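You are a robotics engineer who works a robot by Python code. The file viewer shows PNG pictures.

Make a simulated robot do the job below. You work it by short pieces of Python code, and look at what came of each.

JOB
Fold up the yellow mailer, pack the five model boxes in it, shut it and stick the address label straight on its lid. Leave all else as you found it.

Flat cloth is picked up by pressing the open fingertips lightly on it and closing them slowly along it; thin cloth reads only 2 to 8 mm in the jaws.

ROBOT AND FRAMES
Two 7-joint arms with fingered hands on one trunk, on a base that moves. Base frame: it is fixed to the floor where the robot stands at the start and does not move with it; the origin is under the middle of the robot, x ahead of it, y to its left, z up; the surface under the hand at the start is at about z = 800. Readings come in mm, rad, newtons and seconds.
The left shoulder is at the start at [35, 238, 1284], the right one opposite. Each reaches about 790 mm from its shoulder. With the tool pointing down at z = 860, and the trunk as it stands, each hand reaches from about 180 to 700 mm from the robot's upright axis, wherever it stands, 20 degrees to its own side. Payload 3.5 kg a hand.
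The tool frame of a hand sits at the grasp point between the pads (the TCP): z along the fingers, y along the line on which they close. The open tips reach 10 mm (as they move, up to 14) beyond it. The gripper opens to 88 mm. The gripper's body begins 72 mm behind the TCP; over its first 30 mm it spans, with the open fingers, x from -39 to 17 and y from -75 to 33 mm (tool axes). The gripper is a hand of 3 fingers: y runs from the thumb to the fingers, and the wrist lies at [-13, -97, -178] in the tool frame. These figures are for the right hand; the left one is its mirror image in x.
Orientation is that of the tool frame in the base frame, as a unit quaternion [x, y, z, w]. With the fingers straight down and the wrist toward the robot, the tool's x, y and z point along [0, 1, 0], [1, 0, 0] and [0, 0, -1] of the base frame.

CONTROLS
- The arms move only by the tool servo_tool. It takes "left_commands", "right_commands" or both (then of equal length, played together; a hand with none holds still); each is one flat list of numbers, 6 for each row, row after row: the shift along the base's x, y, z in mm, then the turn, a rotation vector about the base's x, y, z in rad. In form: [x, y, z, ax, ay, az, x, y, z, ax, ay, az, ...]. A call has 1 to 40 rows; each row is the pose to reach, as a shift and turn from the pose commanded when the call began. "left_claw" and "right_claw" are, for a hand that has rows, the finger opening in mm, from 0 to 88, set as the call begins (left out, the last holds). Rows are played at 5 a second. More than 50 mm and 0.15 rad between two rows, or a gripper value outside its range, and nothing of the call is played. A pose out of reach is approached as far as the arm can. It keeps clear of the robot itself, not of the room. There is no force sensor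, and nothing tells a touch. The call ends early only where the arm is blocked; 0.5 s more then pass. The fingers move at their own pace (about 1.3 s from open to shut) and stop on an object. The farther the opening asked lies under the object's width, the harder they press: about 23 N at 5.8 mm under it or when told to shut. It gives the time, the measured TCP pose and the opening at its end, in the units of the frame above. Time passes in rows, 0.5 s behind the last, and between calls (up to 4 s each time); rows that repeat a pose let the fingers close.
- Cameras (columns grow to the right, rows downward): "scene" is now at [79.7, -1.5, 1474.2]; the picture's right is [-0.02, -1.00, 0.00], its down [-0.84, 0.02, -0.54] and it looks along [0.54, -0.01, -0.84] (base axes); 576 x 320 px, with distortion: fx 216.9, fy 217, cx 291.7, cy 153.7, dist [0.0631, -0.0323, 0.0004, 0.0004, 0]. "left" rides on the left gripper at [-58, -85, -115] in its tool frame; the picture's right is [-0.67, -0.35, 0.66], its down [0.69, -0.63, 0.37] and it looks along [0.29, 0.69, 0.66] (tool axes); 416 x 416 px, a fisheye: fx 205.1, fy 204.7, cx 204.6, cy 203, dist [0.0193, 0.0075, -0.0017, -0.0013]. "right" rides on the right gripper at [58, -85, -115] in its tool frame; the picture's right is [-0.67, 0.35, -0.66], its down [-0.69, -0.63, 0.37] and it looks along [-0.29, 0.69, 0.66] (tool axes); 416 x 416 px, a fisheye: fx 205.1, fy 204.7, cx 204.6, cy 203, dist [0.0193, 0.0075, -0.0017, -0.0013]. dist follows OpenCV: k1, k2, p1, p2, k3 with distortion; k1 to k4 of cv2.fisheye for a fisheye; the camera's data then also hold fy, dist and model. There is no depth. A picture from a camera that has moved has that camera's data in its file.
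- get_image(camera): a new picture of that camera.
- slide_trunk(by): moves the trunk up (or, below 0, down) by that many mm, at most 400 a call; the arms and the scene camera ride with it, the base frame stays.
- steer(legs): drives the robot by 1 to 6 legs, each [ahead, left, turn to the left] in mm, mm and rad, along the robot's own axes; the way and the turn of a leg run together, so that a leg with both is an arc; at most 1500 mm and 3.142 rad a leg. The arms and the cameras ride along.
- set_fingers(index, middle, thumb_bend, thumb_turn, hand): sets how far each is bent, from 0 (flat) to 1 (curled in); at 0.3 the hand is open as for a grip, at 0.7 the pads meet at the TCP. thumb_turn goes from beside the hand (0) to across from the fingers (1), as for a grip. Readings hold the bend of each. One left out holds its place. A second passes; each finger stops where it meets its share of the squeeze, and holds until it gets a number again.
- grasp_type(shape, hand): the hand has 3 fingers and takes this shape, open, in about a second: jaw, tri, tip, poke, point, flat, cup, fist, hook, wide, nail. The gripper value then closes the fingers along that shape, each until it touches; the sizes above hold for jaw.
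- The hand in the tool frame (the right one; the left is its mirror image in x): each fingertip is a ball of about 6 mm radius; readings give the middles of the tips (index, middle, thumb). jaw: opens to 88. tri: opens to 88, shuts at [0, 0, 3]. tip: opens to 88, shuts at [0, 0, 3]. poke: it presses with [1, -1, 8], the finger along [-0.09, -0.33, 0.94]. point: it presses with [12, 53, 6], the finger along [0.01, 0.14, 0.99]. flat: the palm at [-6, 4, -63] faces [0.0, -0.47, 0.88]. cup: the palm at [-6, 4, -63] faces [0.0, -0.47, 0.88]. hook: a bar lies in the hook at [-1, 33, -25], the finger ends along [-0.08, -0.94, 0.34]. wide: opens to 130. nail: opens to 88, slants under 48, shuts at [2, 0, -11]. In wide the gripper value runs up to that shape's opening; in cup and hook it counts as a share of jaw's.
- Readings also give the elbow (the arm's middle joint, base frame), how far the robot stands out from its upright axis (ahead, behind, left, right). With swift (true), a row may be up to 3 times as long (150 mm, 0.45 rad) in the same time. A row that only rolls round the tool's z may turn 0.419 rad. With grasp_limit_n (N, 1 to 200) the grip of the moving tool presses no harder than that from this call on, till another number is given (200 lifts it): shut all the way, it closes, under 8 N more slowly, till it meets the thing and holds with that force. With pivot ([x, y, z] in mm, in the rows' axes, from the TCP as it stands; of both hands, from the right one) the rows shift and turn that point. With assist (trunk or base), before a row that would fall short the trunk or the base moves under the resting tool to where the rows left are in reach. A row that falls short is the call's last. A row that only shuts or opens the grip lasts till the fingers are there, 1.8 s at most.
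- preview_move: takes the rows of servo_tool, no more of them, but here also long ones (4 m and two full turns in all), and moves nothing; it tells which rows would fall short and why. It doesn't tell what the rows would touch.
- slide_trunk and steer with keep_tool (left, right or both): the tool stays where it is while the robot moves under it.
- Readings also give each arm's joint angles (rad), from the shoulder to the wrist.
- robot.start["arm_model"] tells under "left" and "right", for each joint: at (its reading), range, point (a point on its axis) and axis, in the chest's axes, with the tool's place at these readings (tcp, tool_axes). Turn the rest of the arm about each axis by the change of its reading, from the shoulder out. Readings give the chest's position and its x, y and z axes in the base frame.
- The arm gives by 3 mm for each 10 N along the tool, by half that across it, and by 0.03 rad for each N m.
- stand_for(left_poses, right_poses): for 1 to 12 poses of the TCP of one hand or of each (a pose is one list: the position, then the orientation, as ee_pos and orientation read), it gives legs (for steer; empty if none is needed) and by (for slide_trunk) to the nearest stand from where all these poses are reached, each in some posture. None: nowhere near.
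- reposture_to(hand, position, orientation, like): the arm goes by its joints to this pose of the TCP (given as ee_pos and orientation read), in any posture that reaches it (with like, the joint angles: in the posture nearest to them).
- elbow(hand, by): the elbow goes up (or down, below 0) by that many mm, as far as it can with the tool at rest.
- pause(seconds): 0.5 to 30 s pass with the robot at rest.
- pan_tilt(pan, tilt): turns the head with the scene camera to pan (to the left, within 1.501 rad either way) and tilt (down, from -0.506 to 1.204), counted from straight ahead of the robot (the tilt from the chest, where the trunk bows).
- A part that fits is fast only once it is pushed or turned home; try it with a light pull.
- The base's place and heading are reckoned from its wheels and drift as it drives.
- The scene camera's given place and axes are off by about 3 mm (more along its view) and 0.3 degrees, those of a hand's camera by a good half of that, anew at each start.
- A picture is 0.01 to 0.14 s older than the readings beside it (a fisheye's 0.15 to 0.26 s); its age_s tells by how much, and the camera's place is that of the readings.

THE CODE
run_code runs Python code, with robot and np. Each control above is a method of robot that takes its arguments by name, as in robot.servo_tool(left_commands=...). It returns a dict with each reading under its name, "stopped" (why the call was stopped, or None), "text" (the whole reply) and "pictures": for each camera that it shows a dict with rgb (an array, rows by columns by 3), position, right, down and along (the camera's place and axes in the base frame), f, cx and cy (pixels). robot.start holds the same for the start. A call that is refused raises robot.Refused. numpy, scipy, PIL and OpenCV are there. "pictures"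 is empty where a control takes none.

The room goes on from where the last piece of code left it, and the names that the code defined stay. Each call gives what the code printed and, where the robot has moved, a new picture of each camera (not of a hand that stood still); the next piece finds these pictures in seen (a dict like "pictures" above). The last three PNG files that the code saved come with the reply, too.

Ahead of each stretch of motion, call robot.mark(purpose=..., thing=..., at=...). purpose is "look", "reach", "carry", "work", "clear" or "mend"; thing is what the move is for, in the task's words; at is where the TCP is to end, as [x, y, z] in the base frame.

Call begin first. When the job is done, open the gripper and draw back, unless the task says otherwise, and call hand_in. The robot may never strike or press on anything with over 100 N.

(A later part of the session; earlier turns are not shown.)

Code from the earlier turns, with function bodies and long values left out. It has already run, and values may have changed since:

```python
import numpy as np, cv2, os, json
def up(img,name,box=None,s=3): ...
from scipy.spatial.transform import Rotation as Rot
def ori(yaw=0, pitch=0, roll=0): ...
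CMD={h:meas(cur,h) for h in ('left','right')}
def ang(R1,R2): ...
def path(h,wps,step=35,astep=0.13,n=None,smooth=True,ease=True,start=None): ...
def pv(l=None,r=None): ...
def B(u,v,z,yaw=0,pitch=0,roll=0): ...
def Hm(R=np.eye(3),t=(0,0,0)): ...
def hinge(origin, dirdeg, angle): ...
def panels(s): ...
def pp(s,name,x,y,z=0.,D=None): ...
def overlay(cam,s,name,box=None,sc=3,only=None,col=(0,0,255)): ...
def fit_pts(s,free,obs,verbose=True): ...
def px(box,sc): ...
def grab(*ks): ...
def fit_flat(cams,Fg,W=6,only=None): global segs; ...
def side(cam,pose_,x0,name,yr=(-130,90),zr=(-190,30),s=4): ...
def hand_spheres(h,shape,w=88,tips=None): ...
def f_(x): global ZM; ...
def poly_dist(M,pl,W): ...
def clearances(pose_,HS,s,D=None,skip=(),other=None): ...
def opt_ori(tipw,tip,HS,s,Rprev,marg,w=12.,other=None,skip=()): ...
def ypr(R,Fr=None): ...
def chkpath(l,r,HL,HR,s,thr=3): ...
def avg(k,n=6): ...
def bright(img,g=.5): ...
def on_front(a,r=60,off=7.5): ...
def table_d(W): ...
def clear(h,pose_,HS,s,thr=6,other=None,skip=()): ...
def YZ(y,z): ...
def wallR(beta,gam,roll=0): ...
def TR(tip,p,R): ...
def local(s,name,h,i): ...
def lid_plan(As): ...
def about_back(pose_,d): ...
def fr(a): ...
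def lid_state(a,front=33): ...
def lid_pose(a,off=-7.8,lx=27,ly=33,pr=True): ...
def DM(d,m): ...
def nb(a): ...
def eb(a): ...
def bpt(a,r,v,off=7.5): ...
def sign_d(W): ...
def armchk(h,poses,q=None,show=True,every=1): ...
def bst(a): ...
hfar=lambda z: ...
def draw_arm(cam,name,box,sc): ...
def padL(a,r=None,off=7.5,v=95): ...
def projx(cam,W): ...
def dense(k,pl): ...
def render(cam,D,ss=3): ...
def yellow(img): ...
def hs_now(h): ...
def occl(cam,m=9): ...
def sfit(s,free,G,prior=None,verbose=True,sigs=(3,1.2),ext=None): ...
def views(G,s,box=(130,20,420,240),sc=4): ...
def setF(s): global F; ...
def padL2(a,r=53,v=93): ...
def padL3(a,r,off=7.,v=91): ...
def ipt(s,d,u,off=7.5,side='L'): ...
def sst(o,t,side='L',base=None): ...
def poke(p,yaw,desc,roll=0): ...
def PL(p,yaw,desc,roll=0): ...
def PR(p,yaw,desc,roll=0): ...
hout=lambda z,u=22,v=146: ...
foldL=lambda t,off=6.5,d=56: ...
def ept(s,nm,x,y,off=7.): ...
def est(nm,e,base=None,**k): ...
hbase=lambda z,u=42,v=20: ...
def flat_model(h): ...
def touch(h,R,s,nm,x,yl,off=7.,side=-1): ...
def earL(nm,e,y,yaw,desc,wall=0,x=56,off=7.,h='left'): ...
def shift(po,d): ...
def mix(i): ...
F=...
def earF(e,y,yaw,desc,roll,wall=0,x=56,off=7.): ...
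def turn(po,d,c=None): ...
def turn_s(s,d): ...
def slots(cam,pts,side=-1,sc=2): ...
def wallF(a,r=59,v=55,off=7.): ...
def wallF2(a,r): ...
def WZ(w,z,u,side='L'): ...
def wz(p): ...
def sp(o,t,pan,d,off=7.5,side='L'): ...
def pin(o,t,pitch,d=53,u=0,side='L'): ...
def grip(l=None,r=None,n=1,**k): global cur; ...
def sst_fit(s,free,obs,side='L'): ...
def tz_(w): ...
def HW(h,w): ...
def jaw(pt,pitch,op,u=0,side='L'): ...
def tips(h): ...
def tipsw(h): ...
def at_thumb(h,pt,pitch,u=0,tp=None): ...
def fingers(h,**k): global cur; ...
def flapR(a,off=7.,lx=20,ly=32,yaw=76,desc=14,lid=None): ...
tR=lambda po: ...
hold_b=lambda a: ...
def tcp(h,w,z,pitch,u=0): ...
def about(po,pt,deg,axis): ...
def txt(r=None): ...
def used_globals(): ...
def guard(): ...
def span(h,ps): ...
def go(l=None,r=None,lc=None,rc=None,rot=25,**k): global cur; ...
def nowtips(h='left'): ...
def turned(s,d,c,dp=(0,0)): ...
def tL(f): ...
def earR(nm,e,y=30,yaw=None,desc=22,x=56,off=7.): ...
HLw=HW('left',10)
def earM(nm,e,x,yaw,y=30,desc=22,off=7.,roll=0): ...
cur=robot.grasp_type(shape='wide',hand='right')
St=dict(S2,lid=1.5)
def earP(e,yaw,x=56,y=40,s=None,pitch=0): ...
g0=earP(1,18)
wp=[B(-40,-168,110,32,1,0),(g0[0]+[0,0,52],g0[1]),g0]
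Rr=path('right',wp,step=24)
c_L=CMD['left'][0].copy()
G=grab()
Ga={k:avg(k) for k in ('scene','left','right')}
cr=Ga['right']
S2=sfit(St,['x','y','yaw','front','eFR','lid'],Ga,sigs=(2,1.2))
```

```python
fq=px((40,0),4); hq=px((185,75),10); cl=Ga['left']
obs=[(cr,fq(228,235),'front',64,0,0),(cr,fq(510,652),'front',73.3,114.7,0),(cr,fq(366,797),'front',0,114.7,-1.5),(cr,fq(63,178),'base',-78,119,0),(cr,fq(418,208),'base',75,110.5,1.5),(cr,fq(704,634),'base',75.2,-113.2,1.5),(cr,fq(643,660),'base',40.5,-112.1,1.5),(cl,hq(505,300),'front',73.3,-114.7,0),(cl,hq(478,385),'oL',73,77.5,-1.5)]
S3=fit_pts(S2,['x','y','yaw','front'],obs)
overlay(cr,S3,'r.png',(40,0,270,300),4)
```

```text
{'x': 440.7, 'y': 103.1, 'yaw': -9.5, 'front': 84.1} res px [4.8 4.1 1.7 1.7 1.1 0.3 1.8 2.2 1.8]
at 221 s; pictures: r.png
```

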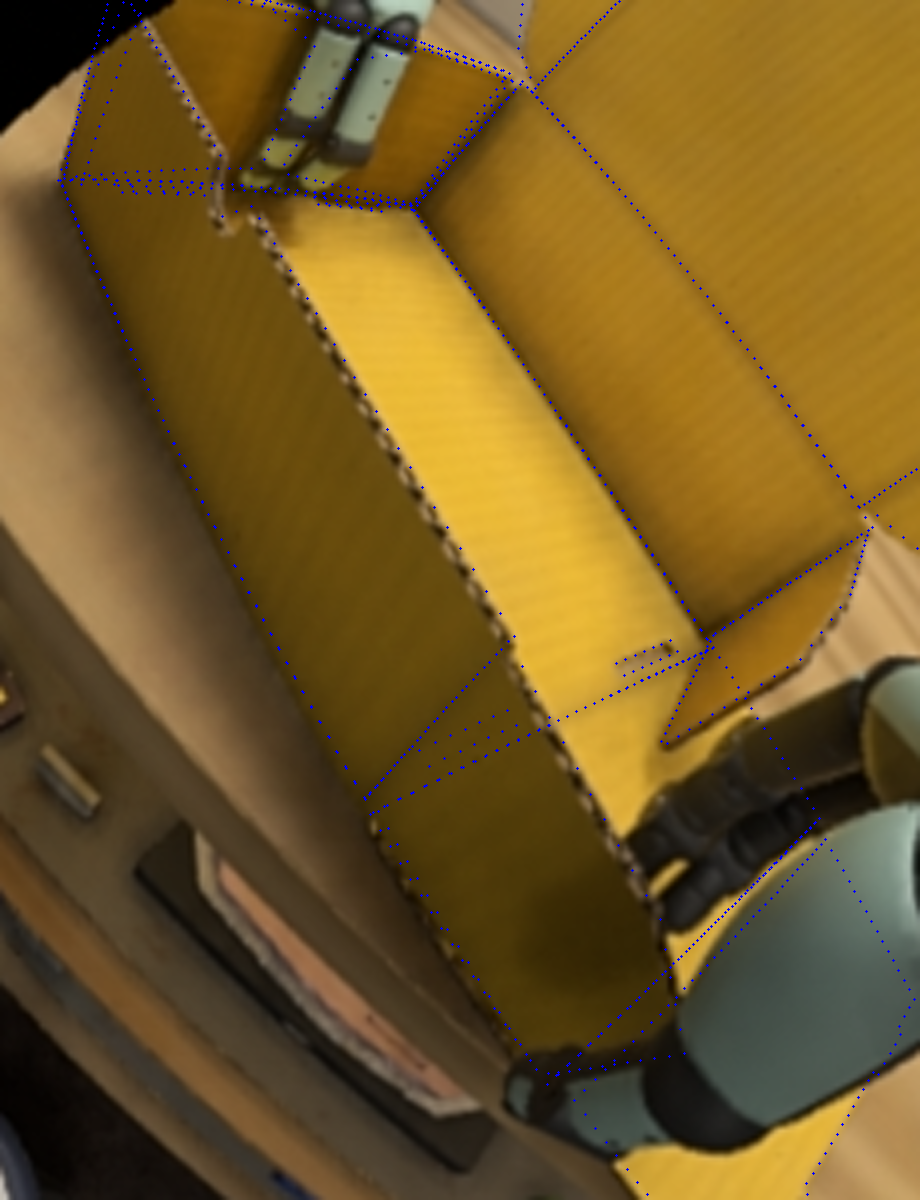

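```python
St=dict(S3,eFR=1); setF(St)
robot.mark(purpose='work',thing='front right ear of the yellow mailer: fold in',at=[341,63,846])
grip(r=0); txt(); print([local(St,'eFR','right',i) for i in (0,1,2)],cur['right_bend'])
assert cur['right_grip_width']<9
loc=(np.linalg.inv(panels(St)['eFR'][0])@np.r_[CMD['right'][0]+CMD['right'][1]@[0,0,3],1])[:3]; print(loc)
c_L=CMD['left'][0].copy()
es=[7,15,25,36,47,58,69,80,91,102,112,121,129,135,140]
Rr=[];L=[]
for e in es:
    f=np.clip((e-40)/100,0,1); s=turned(St,-16.5*f,c_L)
    Rr.append(earP(e,np.interp(e,[0,45,90,120,142],[18,50,84,106,123]),x=loc[0],y=-loc[1],s=s)); L.append(turn(CMD['left'],-13*f,c_L))
Sn_=dict(s,eFR=140)
print([round(np.degrees(ang(a[1],b[1])),1) for a,b in zip([CMD['right']]+Rr,Rr)])
t_=pv(L,Rr); assert 'short' not in t_
go(L,Rr,rot=95)
G=grab(); S2=sfit(Sn_,['x','y','yaw','lid'],G,sigs=(2.5,1.2)); views(G,S2,box=(220,60,420,240),sc=5); print([local(S2,'eFR','right',i) for i in (0,1,2)])
```

```text
left t 222.8 tcp [ -7.1 113.6  13.8] err [ 1.2  0.  -0.2] rot [0.007 0.002 0.002] w 7.2 tips [[-12.1, 106.8, 11.9], [2.6, 105.8, 12.5], [-5.5, 122.4, 11.4]] elbow [233.1, 434.2, 1049.6]
right t 222.8 tcp [ -74.6 -172.3   44.9] err [0.2 0.1 0.4] rot [ 0.002 -0.004 -0.003] w 0.1 tips [[-73.8, -165.5, 41.5], [-71.7, -180.5, 43.0], [-82.5, -173.9, 43.8]] elbow [44.7, -287.9, 988.9]
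[array([ 50.9, -39.5,   6.1]), array([ 65.9, -40.8,   8.1]), array([ 59.1, -42.6,  -2.4])] [0.7, 0.72, 0.68, 1.0]
[ 57.72805549 -39.59470976   4.98947472]
[np.float64(4.9), np.float64(5.7), np.float64(7.1), np.float64(7.8), np.float64(6.8), np.float64(6.5), np.float64(6.5), np.float64(6.5), np.float64(6.5), np.float64(6.3), np.float64(5.7), np.float64(5.2), np.float64(4.9), np.float64(3.6), np.float64(3.0)]
preview: every row is in reach
left fingertips at the last pose, as now bent (base frame): [[445.0, 211.0, 812.0], [458.0, 205.0, 812.0], [456.0, 223.0, 811.0]]
right fingertips at the last pose, as now bent (base frame): [[332.0, 70.0, 844.0], [347.0, 69.0, 846.0], [338.0, 60.0, 846.0]]
left 15 rows, span 0 mm 13 deg
right 15 rows, span 121 mm 87 deg
left t 226.3 tcp [ -6.4 114.6  13.3] err [ 1.8  1.1 -0.7] rot [ 0.009 -0.005  0.005] w 7.6 tips [[-14.0, 109.8, 12.3], [0.7, 105.9, 12.8], [-4.9, 124.0, 9.7]] elbow [256.3, 409.0, 1061.9]
right t 226.3 tcp [-95.7 -52.5  48.4] err [-1.1  0.3  0.7] rot [0.    0.    0.007] w 0.1 tips [[-99.8, -54.1, 45.7], [-87.4, -47.0, 45.1], [-92.2, -59.7, 46.6]] elbow [240.2, -288.6, 1069.7]
{'x': 410.1, 'y': 112.0, 'yaw': -25.8, 'lid': 1.6} cost 1213.3
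[array([ 51.1, -41.1,   1.3]), array([ 65.3, -39.5,   0.4]), array([ 54.4, -41.1,  -7.6])]
at 226 s; pictures: scene, right, left, s.png, l.png, r.png
```

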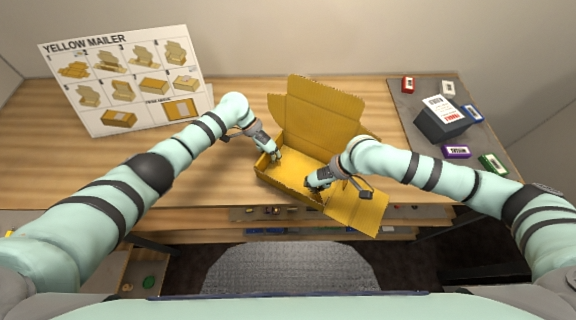

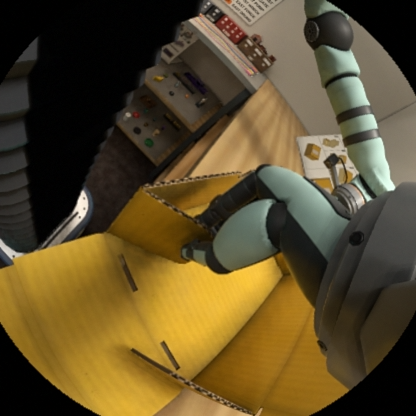

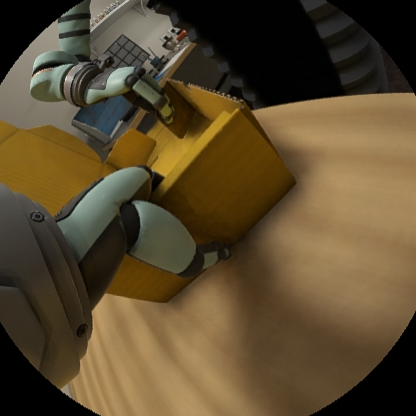

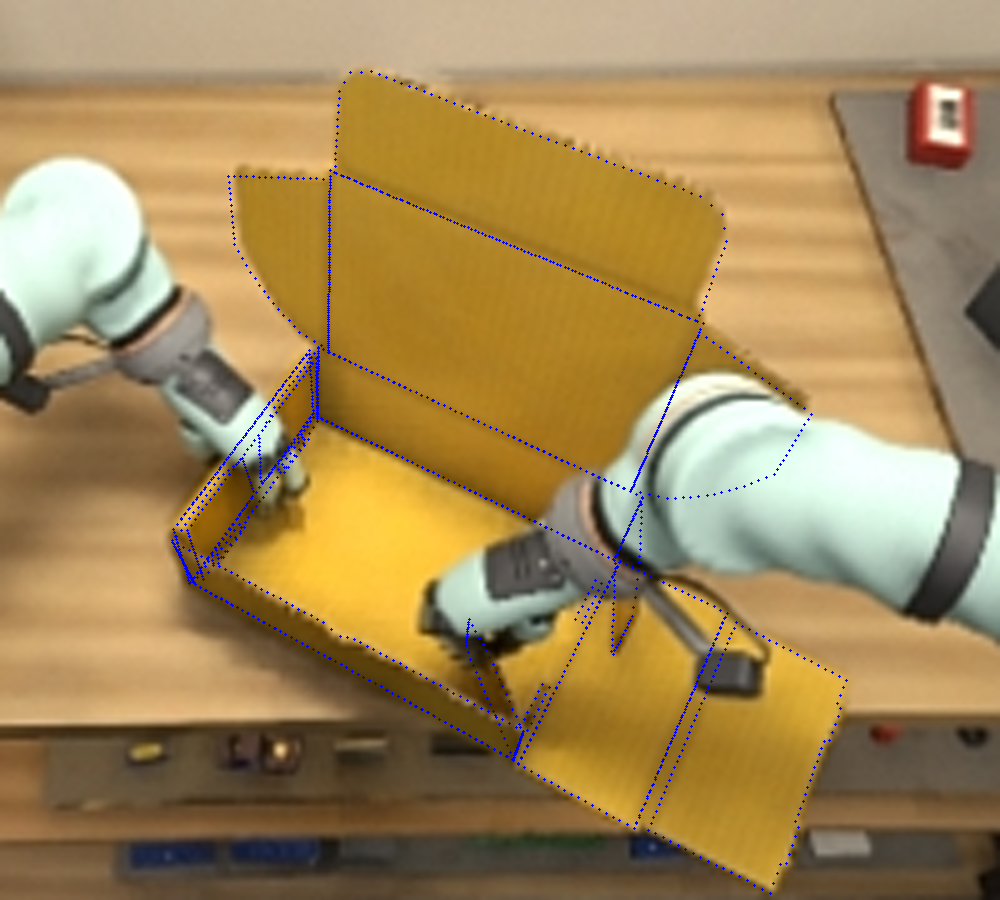

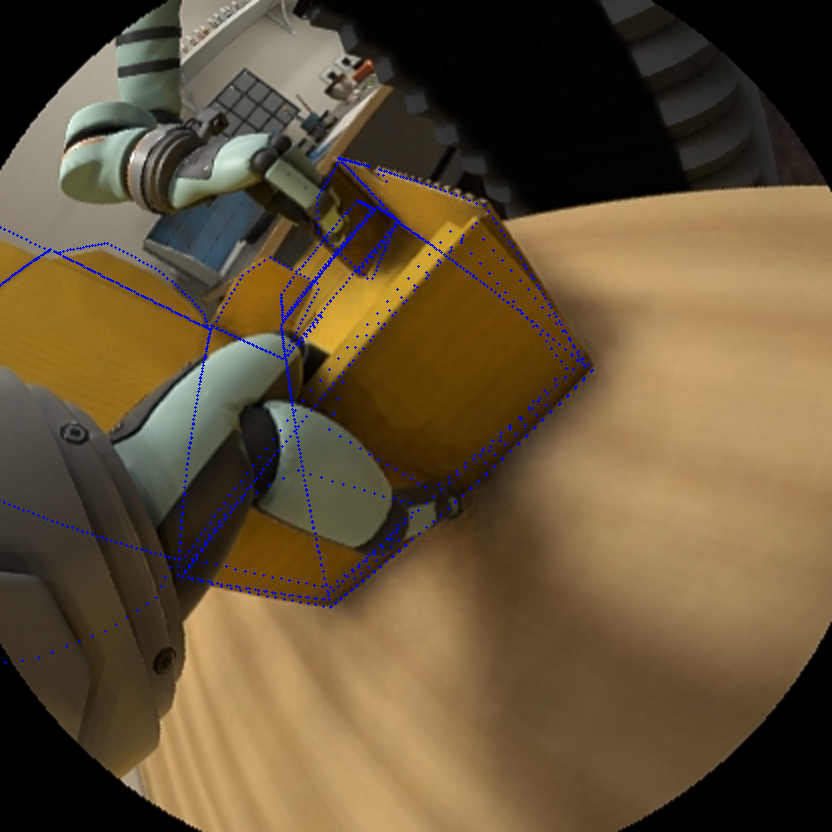

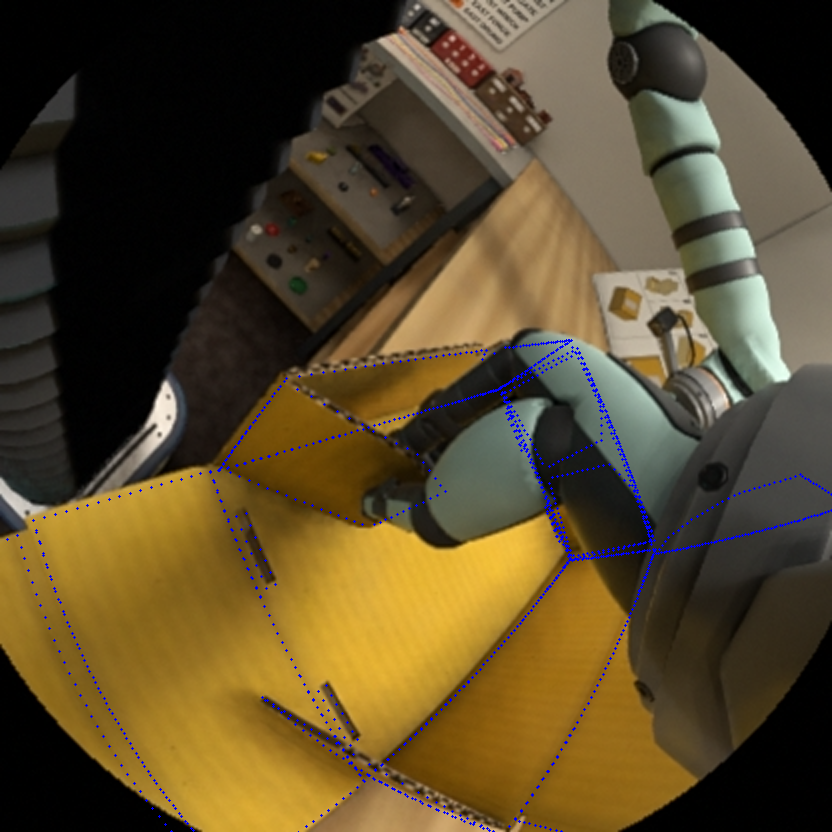

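```python
St=dict(S2,eFR=70,eBR=70,back=84.5,front=84); setF(St)
H3=HW('right',3); d_=52
def pinR(o,t,p,d=d_,u=-1.5): return pin(o,t,p,d,u,'R')
plan=[(0,0,60),(0,20,50),(0,45,32),(0,70,12),(0,95,-8),(0,120,-28),(3,138,-42),(14,139,-52),(24,134,-58),(34,120,-62),(45,108,-60),(60,85,-48),(75,62,-35),(88,48,-28),(65,55,-15),(44,65,-2)]
def held(po):
    W=F.l(H3[0]@po[1].T+po[0]); m=np.array([n[:2] in('ix','mi') for n in H3[2]]); z=60
    dz=np.clip(W[:,2]-z,0,None); ok=m&(dz<H3[1]); 
    return (W[ok,1]+np.sqrt(H3[1][ok]**2-dz[ok]**2)).max().round(0) if ok.any() else None
q_=None
for o,t,p in plan:
    po=pinR(o,t,p); s=sst(o,t,'R'); e=F.l(pp(s,'iR',70.5,0)); s.update(eFR=100,eBR=100)
    c={k:v for k,v in clear('right',po,H3,s,8,other=(CMD['left'],HLw)).items() if 'iR' not in k and 'eFR' not in k and 'eBR' not in k}
    print((o,t,p),'mis',p-(90-o-t),'tcp',F.l(po[0]).round(0)[1:],'edge',e.round(0)[1:],'fingers hold ears at v',held(po),c)
rel=[earP(e,yw,x=loc[0],y=-loc[1]) for e,yw in ((120,108),(98,95))]
app=[B(-14,-130,88,90,8,0),B(-4,-215,85,90,32,0),B(-1.5,-272,38,90,54,0),B(-1.5,-270,6,90,60,0),pinR(0,0,60)]
Ra=path('right',rel,step=15); Rb=path('right',app,start=Ra[-1],step=30); Rc=path('right',[pinR(*k) for k in plan[1:]],start=Rb[-1],step=18)
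print(len(Ra),len(Rb),len(Rc)); q_,o_=armchk('right',Ra+Rb+Rc,every=3)
chkpath(None,Rb,HLw,HW('right',44),St,thr=8)
```

```text
(0, 0, 60) mis -30 tcp [-253.    3.] edge [-269.    2.] fingers hold ears at v -240.0 {}
(0, 20, 50) mis -20 tcp [-250.   22.] edge [-265.   27.] fingers hold ears at v -236.0 {}
(0, 45, 32) mis -13 tcp [-236.   44.] edge [-248.   54.] fingers hold ears at v -216.0 {}
(0, 70, 12) mis -8 tcp [-216.   57.] edge [-221.   72.] fingers hold ears at v -197.0 {}
(0, 95, -8) mis -3 tcp [-191.   62.] edge [-190.   77.] fingers hold ears at v -168.0 {}
(0, 120, -28) mis 2 tcp [-168.   56.] edge [-160.   69.] fingers hold ears at v -121.0 {}
(3, 138, -42) mis 9 tcp [-151.   47.] edge [-139.   57.] fingers hold ears at v -91.0 {}
(14, 139, -52) mis 11 tcp [-141.   52.] edge [-127.   58.] fingers hold ears at v -75.0 {}
(24, 134, -58) mis 10 tcp [-134.   60.] edge [-119.   65.] fingers hold ears at v -68.0 {}
(34, 120, -62) mis 2 tcp [-129.   74.] edge [-115.   81.] fingers hold ears at v -76.0 {}
(45, 108, -60) mis 3 tcp [-120.   85.] edge [-106.   92.] fingers hold ears at v None {}
(60, 85, -48) mis 7 tcp [-108.  104.] edge [-95. 112.] fingers hold ears at v None {}
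(75, 62, -35) mis 12 tcp [-95. 117.] edge [-84. 127.] fingers hold ears at v None {}
(88, 48, -28) mis 18 tcp [-79. 120.] edge [-67. 130.] fingers hold ears at v None {}
(65, 55, -15) mis 15 tcp [-122.  123.] edge [-114.  136.] fingers hold ears at v None {}
(44, 65, -2) mis 17 tcp [-155.  111.] edge [-150.  126.] fingers hold ears at v None {}
5 11 28
0 err 0.3 table 178 sign 513 reach 380 wrist [  16. -155.  226.] elbow [ 236. -291. 1066.] [ 0.58  0.8  -1.02  1.94  1.45 -1.07 -0.23]
3 err 0.0 table 180 sign 554 reach 350 wrist [   1. -195.  228.] elbow [ 197. -318. 1061.] [ 0.43  0.87 -0.93  2.07  1.15 -1.03  0.16]
6 err 0.0 table 205 sign 606 reach 313 wrist [  -1. -246.  252.] elbow [ 158. -357. 1081.] [ 0.28  1.01 -0.78  2.22  1.08 -0.89  0.22]
9 err 0.0 table 167 sign 729 reach 333 wrist [   8. -370.  198.] elbow [ 151. -407. 1193.] [ 0.4   1.44 -1.3   2.14  0.86  0.28 -0.16]
12 err 0.1 table 114 sign 822 reach 427 wrist [  11. -464.   98.] elbow [ 136. -403. 1157.] [ 0.3   1.34 -1.45  1.72  0.33  1.16 -0.25]
15 err 0.2 table 78 sign 814 reach 502 wrist [  11. -456.    8.] elbow [ 138. -361. 1077.] [ 0.26  1.04 -1.43  1.3   0.13  1.54 -0.33]
18 err 0.0 table 105 sign 794 reach 419 wrist [  11. -436.  101.] elbow [ 146. -398. 1151.] [ 0.35  1.31 -1.46  1.76  0.44  0.93 -0.21]
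21 err 0.3 table 157 sign 736 reach 344 wrist [  11. -378.  186.] elbow [ 154. -406. 1192.] [ 0.43  1.43 -1.36  2.09  0.89  0.19 -0.15]
24 err 0.1 table 197 sign 651 reach 313 wrist [  11. -292.  241.] elbow [ 161. -390. 1144.] [ 0.35  1.25 -0.97  2.22  1.08 -0.75  0.23]
27 err 0.0 table 211 sign 552 reach 336 wrist [  11. -193.  259.] elbow [ 240. -331. 1118.] [ 0.66  1.01 -1.12  2.13  1.32 -1.4   0.6 ]
30 err 0.0 table 194 sign 451 reach 403 wrist [ 11. -93. 242.] elbow [ 307. -245. 1114.] [ 0.92  0.73 -1.32  1.83  1.63 -1.81  0.84]
33 err 0.0 table 200 sign 375 reach 454 wrist [ 11. -17. 248.] elbow [ 346. -171. 1141.] [ 1.14  0.54 -1.46  1.58  2.01 -2.08  0.99]
36 err 0.0 table 259 sign 413 reach 400 wrist [ 11. -55. 307.] elbow [ 334. -220. 1146.] [ 1.07  0.69 -1.27  1.85  1.81 -1.9   0.93]
39 err 0.0 table 275 sign 469 reach 355 wrist [  11. -111.  323.] elbow [ 298. -270. 1124.] [ 0.88  0.82 -1.07  2.05  1.54 -1.65  0.78]
42 err 0.1 table 254 sign 586 reach 299 wrist [  11. -228.  302.] elbow [ 202. -359. 1119.] [ 0.49  1.09 -0.85  2.28  1.27 -1.19  0.45]
43 err 0.0 table 245 sign 604 reach 297 wrist [  11. -246.  293.] elbow [ 184. -369. 1121.] [ 0.41  1.13 -0.81  2.28  1.23 -1.07  0.37]
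  row 1 L {} R {'th2-eFR-': -5.2, 'th1-eFR-': 6.2}
at 226 s; pictures: none, as the robot has not moved
```

```python
robot.mark(purpose='clear',thing='front right ear of the yellow mailer',at=Ra[-1][0].round(0).tolist())
Ra=path('right',rel,n=4); go(None,Ra,rot=35)
app=[(Ra[-1][0]+[0,0,14]+F.R@[0,-6,0],Ra[-1][1]),B(-16,-130,88,90,8,0),B(-4,-215,85,90,32,0),B(-1.5,-274,40,90,54,0),B(-1.5,-274,8,90,60,0)]
Rb=path('right',app,step=30); t_=pv(None,Rb); assert 'short' not in t_
robot.mark(purpose='reach',thing='right inner wall of the yellow mailer',at=Rb[-1][0].round(0).tolist())
go(None,[CMD['right']]+Rb,rc=44,rot=65)
G=grab(); S2=sfit(St,['x','y','yaw','lid'],G,sigs=(2.5,1.2)); views(G,S2,box=(220,60,420,240),sc=5); print([local(S2,'iR','right',i) for i in (0,1,2)])
```

```text
right 5 rows, span 40 mm 26 deg
left t 227.8 tcp [ -7.2 112.   12.7] err [ 1.2  0.1 -1.3] rot [ 0.008 -0.003  0.005] w 7.5 tips [[-13.1, 105.3, 11.7], [2.1, 105.6, 12.2], [-8.7, 120.7, 10.3]] elbow [253.2, 409.2, 1060.7]
right t 227.8 tcp [ -24.6 -106.5   51.1] err [-0.6  0.2  1.2] rot [0.003 0.005 0.002] w 0.1 tips [[-29.7, -105.5, 48.3], [-16.8, -103.9, 48.9], [-23.7, -114.9, 49.5]] elbow [187.9, -323.1, 1058.7]
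preview: every row is in reach
right fingertips at the last pose, as now bent (base frame): [[286.0, -128.0, 808.0], [298.0, -134.0, 809.0], [288.0, -135.0, 801.0]]
right 12 rows, span 174 mm 60 deg
left t 232.2 tcp [ -7.1 111.4  12.6] err [ 1.2 -0.5 -1.4] rot [ 0.01  -0.002  0.005] w 7.2 tips [[-13.1, 104.7, 11.6], [1.4, 104.0, 12.0], [-8.7, 120.2, 10.2]] elbow [253.2, 409.2, 1060.7]
right t 232.2 tcp [  -2.4 -274.2    7.9] err [-0.9 -0.2 -0.1] rot [ 0.006 -0.    -0.003] w 45.0 tips [[-7.8, -257.6, 30.9], [6.2, -257.8, 31.2], [-2.8, -285.3, -19.3]] elbow [139.4, -366.3, 1086.2]
{'x': 410.5, 'y': 109.7, 'yaw': -25.2, 'lid': 2.6} cost 842.5
[array([ 56.9, -11.7,  29.4]), array([57.3,  2.3, 29.7]), array([ 84.8,  -6.9, -20.8])]
at 232 s; pictures: scene, right, s.png, l.png, r.png
```

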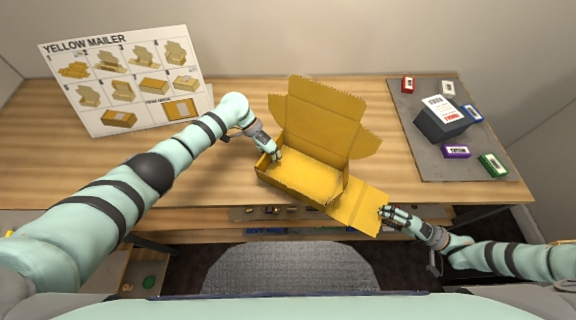

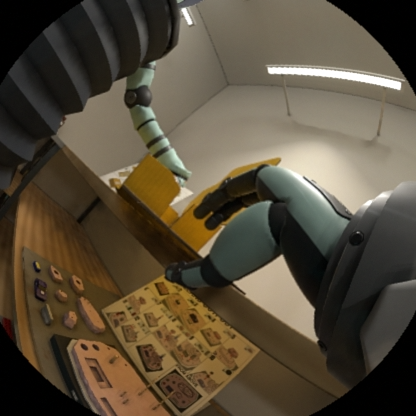

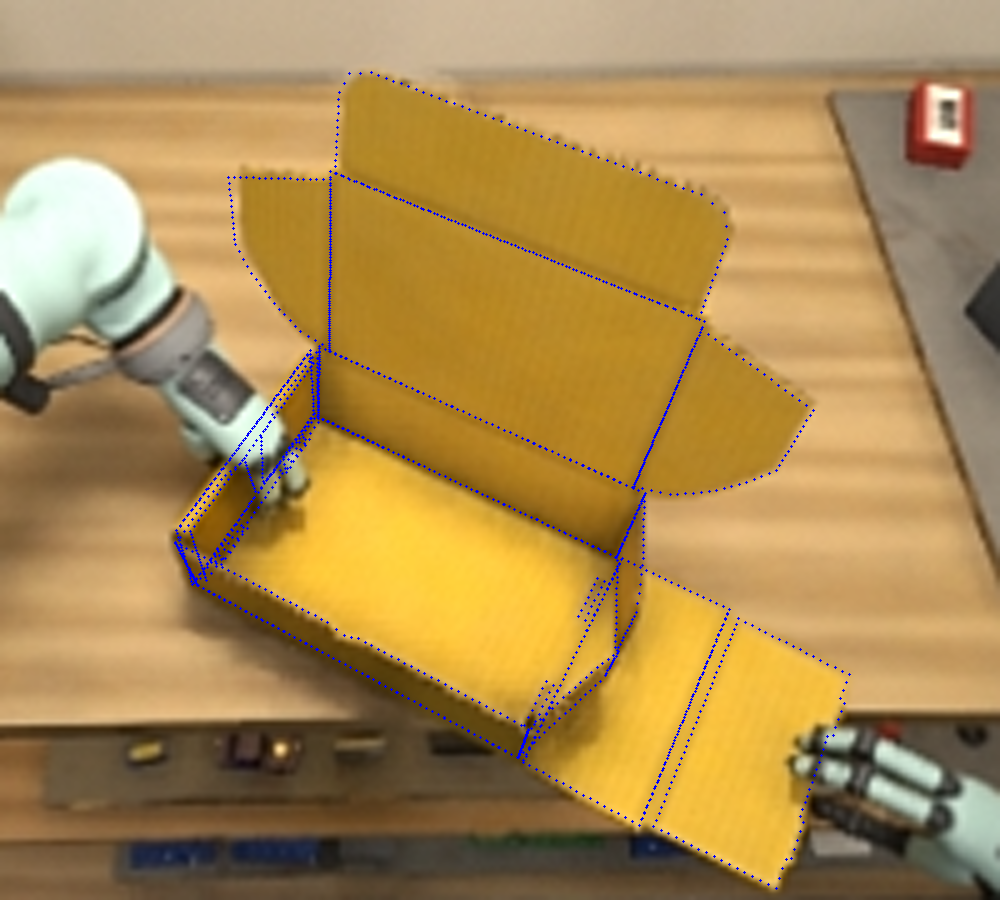

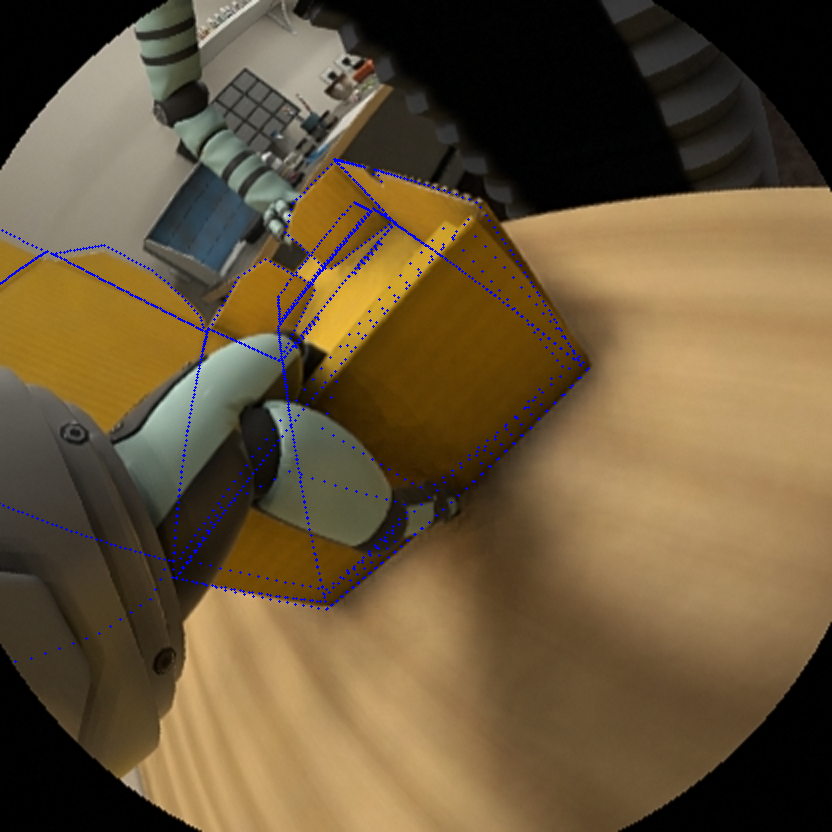

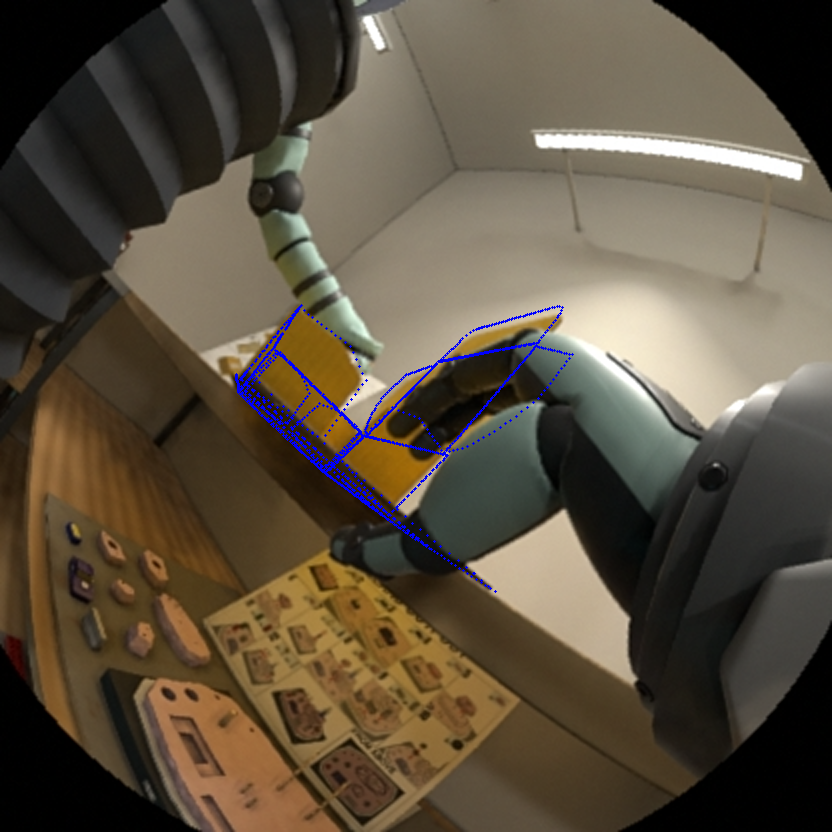

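```python
St=dict(S2); setF(St); d_=51
Ra=path('right',[shift(pinR(0,0,60),[0,0,1])],n=3,ease=False)
chkpath(None,Ra,HLw,HW('right',44),St,thr=8)
robot.mark(purpose='reach',thing='right inner wall of the yellow mailer',at=Ra[-1][0].round(0).tolist())
go(None,Ra); grip(r=0); print([local(St,'iR','right',i) for i in (0,1,2)],cur['right_bend'],tips('right').tolist())
G=grab('right','scene'); views(G,St,box=(220,60,420,240),sc=5)
```

```text
right 3 rows, span 20 mm 1 deg
left t 233.2 tcp [ -7.4 113.4  12.6] err [ 1.2 -0.5 -1.4] rot [ 0.01  -0.002  0.005] w 7.2 tips [[-13.4, 106.8, 11.6], [1.1, 105.9, 12.0], [-8.9, 122.2, 10.2]] elbow [253.2, 409.2, 1060.7]
right t 233.2 tcp [  -2.6 -253.3    4.3] err [-1.1 -0.1  0.3] rot [ 0.007  0.002 -0.005] w 45.0 tips [[-8.0, -236.6, 27.3], [6.0, -236.8, 27.6], [-3.1, -264.3, -22.9]] elbow [149.9, -360.0, 1080.1]
left t 235.5 tcp [ -7.6 113.4  12.6] err [ 1.  -0.5 -1.4] rot [ 0.008 -0.003  0.005] w 7.3 tips [[-13.6, 106.8, 11.6], [0.8, 105.9, 12.0], [-7.8, 123.2, 9.6]] elbow [253.2, 409.2, 1060.7]
right t 235.5 tcp [  -0.6 -252.8    6.6] err [0.9 0.4 2.6] rot [ 0.014 -0.002 -0.008] w 3.8 tips [[-5.5, -247.7, 8.8], [8.6, -245.6, 10.9], [-1.0, -254.5, 1.0]] elbow [150.5, -360.9, 1083.2]
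[array([49.1, -5.5,  7.3]), array([47. ,  8.6,  9.4]), array([55.9, -1. , -0.5])] [0.7, 0.69, 0.68, 1.0] [[4.9, 4.4, 3.3], [-9.2, 7.3, 4.2], [0.4, -5.8, 1.2]]
at 236 s; pictures: scene, right, s.png, r.png
```

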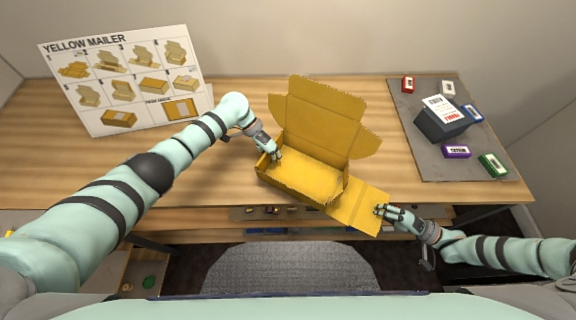

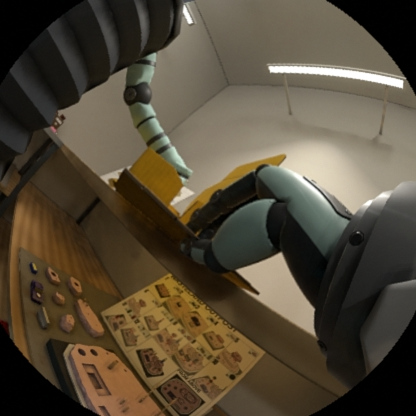

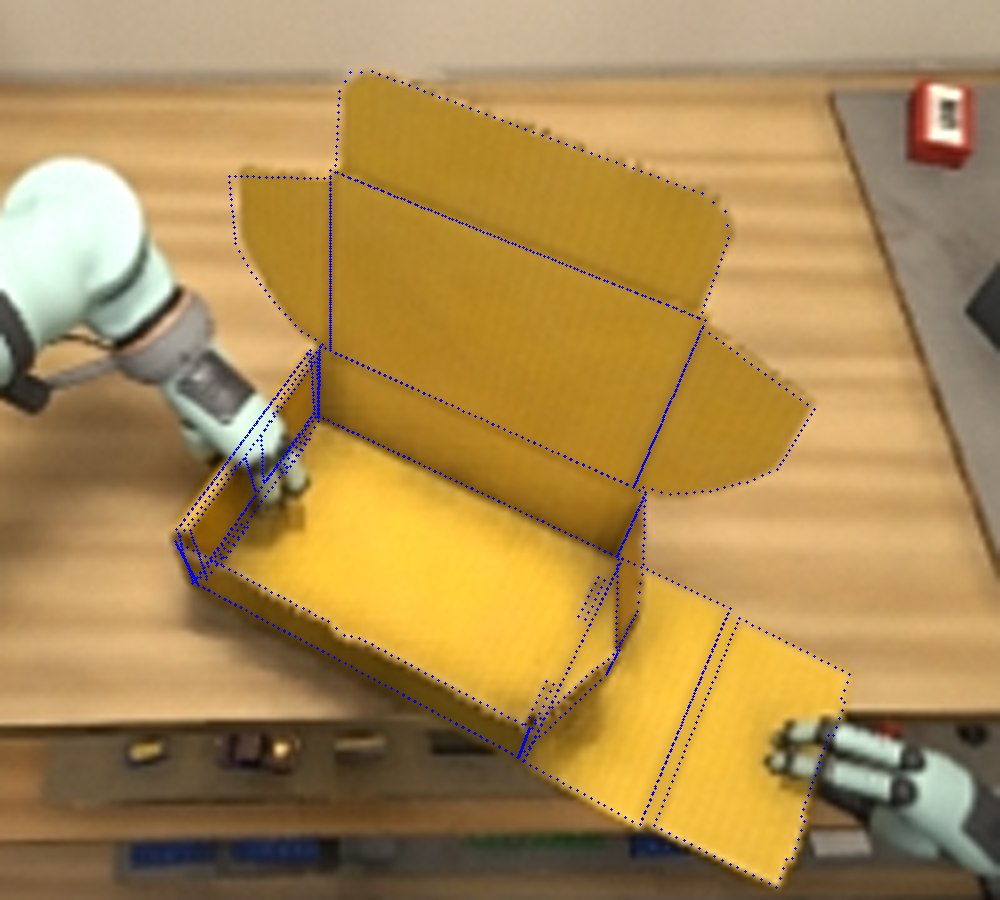

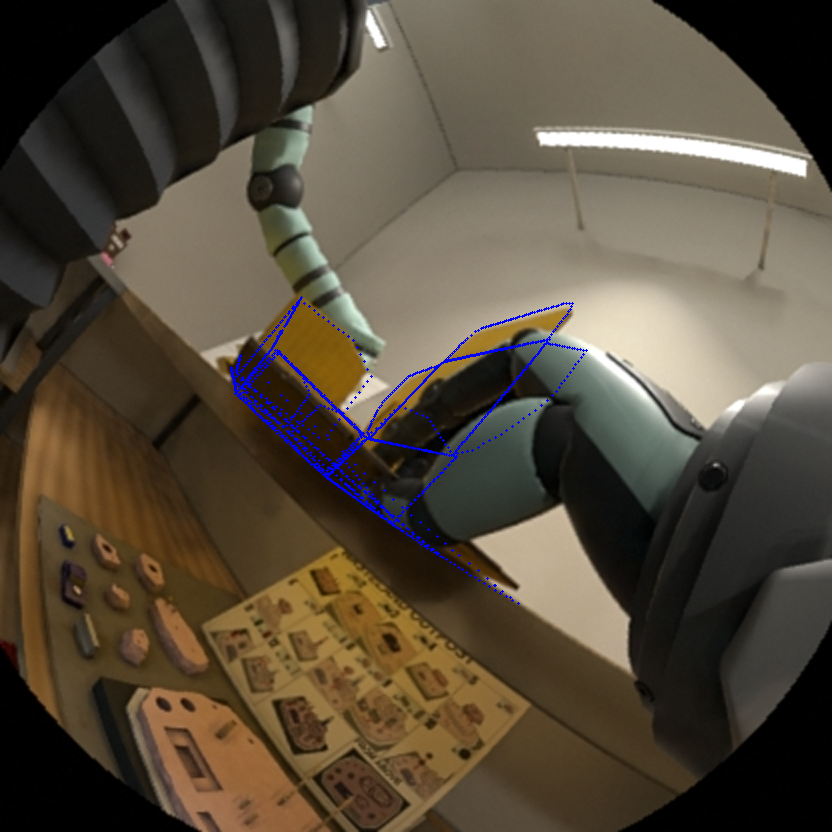

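```python
plan1=[(0,14,42),(0,32,24),(0,52,12),(0,74,2),(0,95,-5)]
Rc=path('right',[pinR(*k) for k in plan1],step=12,astep=.11); t_=pv(None,Rc); assert 'short' not in t_
robot.mark(purpose='work',thing='right inner wall of the yellow mailer: fold',at=Rc[-1][0].round(0).tolist())
go(None,Rc,rot=70)
G=grab(); S2=sfit(sst(0,95,'R'),['x','y','yaw','oR','sR','iR'],G,sigs=(2.5,1.2)); views(G,S2,box=(220,60,420,240),sc=5); print([local(S2,'iR','right',i) for i in (0,1,2)])
```

```text
preview: every row is in reach
right fingertips at the last pose, as now bent (base frame): [[325.0, -55.0, 859.0], [338.0, -60.0, 859.0], [324.0, -67.0, 862.0]]
right 13 rows, span 85 mm 65 deg
left t 238.4 tcp [ -7.6 114.2  13.6] err [ 1.1  0.3 -0.4] rot [ 0.007 -0.001  0.005] w 6.9 tips [[-13.2, 106.8, 10.8], [0.9, 106.7, 13.0], [-7.7, 124.0, 10.6]] elbow [254.1, 406.4, 1064.1]
right t 238.4 tcp [  -2.4 -192.2   63. ] err [-0.9 -0.8  1.3] rot [ 0.    -0.005 -0.002] w 2.6 tips [[-6.1, -190.3, 60.6], [7.9, -189.3, 62.5], [-2.8, -198.1, 62.3]] elbow [171.1, -382.8, 1140.8]
{'x': 411.5, 'y': 108.7, 'yaw': -25.2, 'oR': 0.2, 'sR': 50.4, 'iR': 46.2} cost 1060.5
[array([53.6, -7.3, -0.2]), array([55.6,  6.7,  0.6]), array([54.4, -4. , -8.1])]
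at 238 s; pictures: scene, right, s.png, l.png, r.png
```

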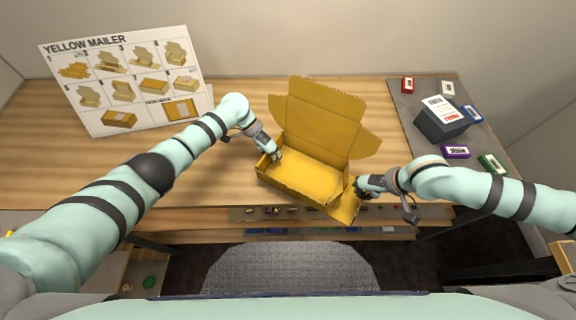

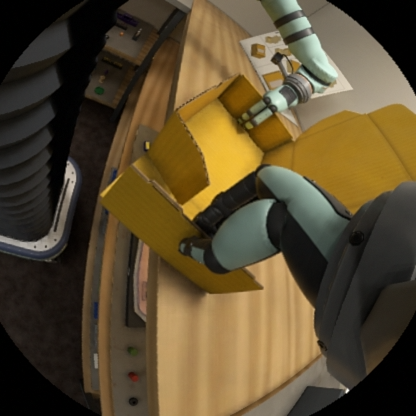

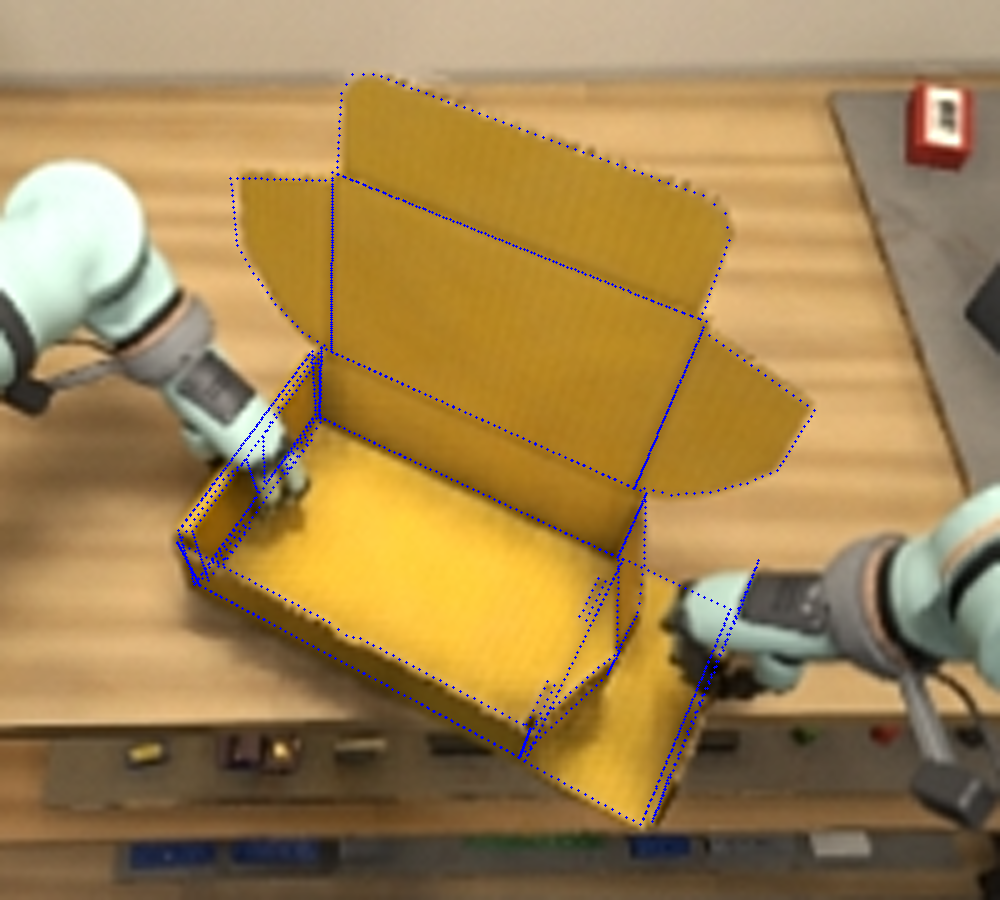

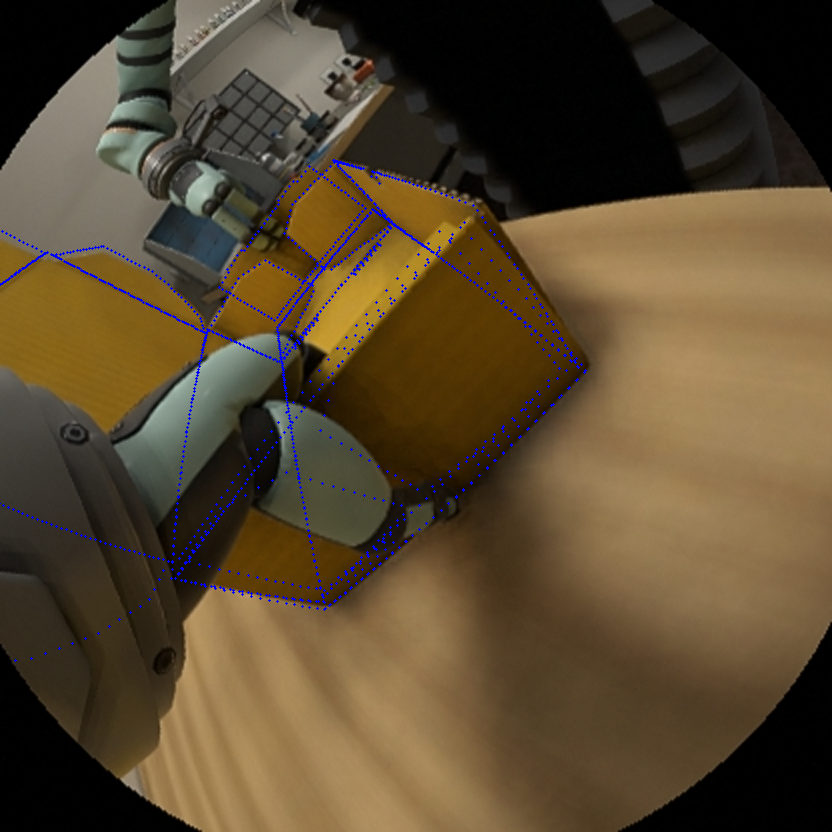

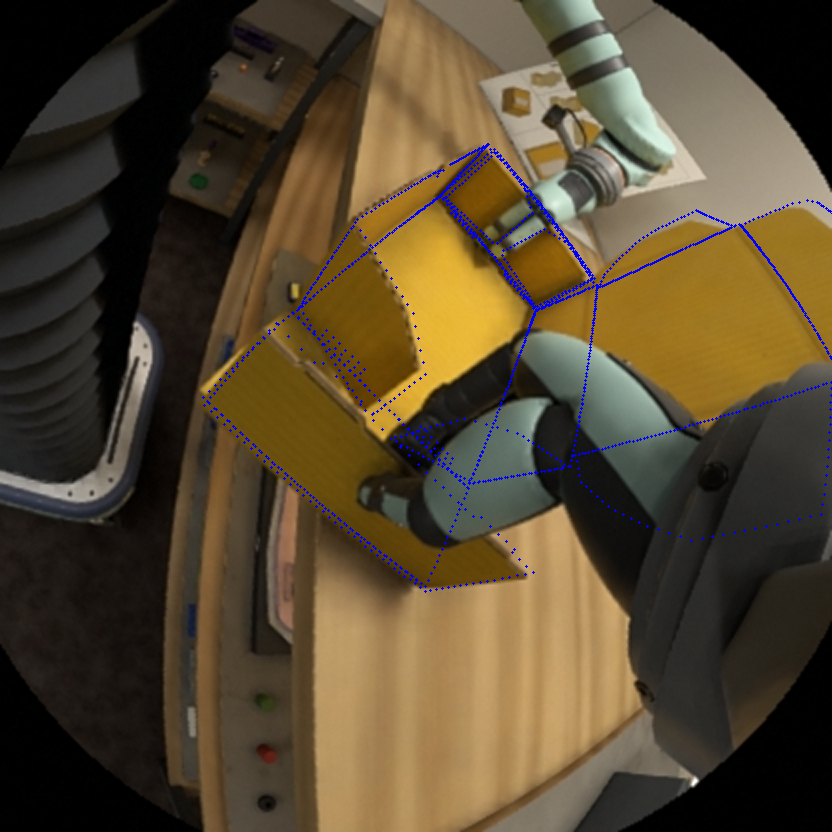

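```python
St=dict(St,oR=0,sR=48,iR=48); d_=53
def pinR(o,t,p,d=None,u=-3.5): return pin(o,t,p,d or d_,u,'R')
plan2=[(1,116,-12),(8,126,-19),(16,130,-26),(22,131,-33)]
Rc=path('right',[pinR(*k) for k in plan2],step=10,astep=.11); t_=pv(None,Rc); assert 'short' not in t_
robot.mark(purpose='work',thing='right ears and outer side of the yellow mailer: ears in, side up',at=Rc[-1][0].round(0).tolist())
go(None,Rc,rot=35)
G=grab(); S2=sst(22,131,'R'); S2.update(eFR=100,eBR=100); views(G,S2,box=(220,60,420,240),sc=5); print([local(S2,'iR','right',i) for i in (0,1,2)])
```

```text
preview: every row is in reach
right fingertips at the last pose, as now bent (base frame): [[345.0, -10.0, 860.0], [358.0, -15.0, 861.0], [345.0, -17.0, 866.0]]
right 7 rows, span 54 mm 28 deg
left t 240.2 tcp [ -6.2 115.5  13. ] err [ 2.4  1.6 -1. ] rot [ 0.01  -0.002  0.005] w 6.4 tips [[-11.8, 108.1, 10.2], [2.3, 108.0, 12.4], [-6.3, 125.3, 10.0]] elbow [251.6, 406.9, 1063.1]
right t 240.2 tcp [  -4.8 -139.    63.7] err [-1.3 -1.6  1. ] rot [-0.008 -0.002  0.007] w 2.3 tips [[-8.0, -137.1, 60.1], [5.4, -137.1, 60.0], [-5.4, -144.5, 66.1]] elbow [293.5, -276.3, 1120.3]
[array([54.8, -8. ,  1. ]), array([54.7,  5.4,  1.1]), array([50.9, -5.4, -7.7])]
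at 240 s; pictures: scene, right, s.png, l.png, r.png
```

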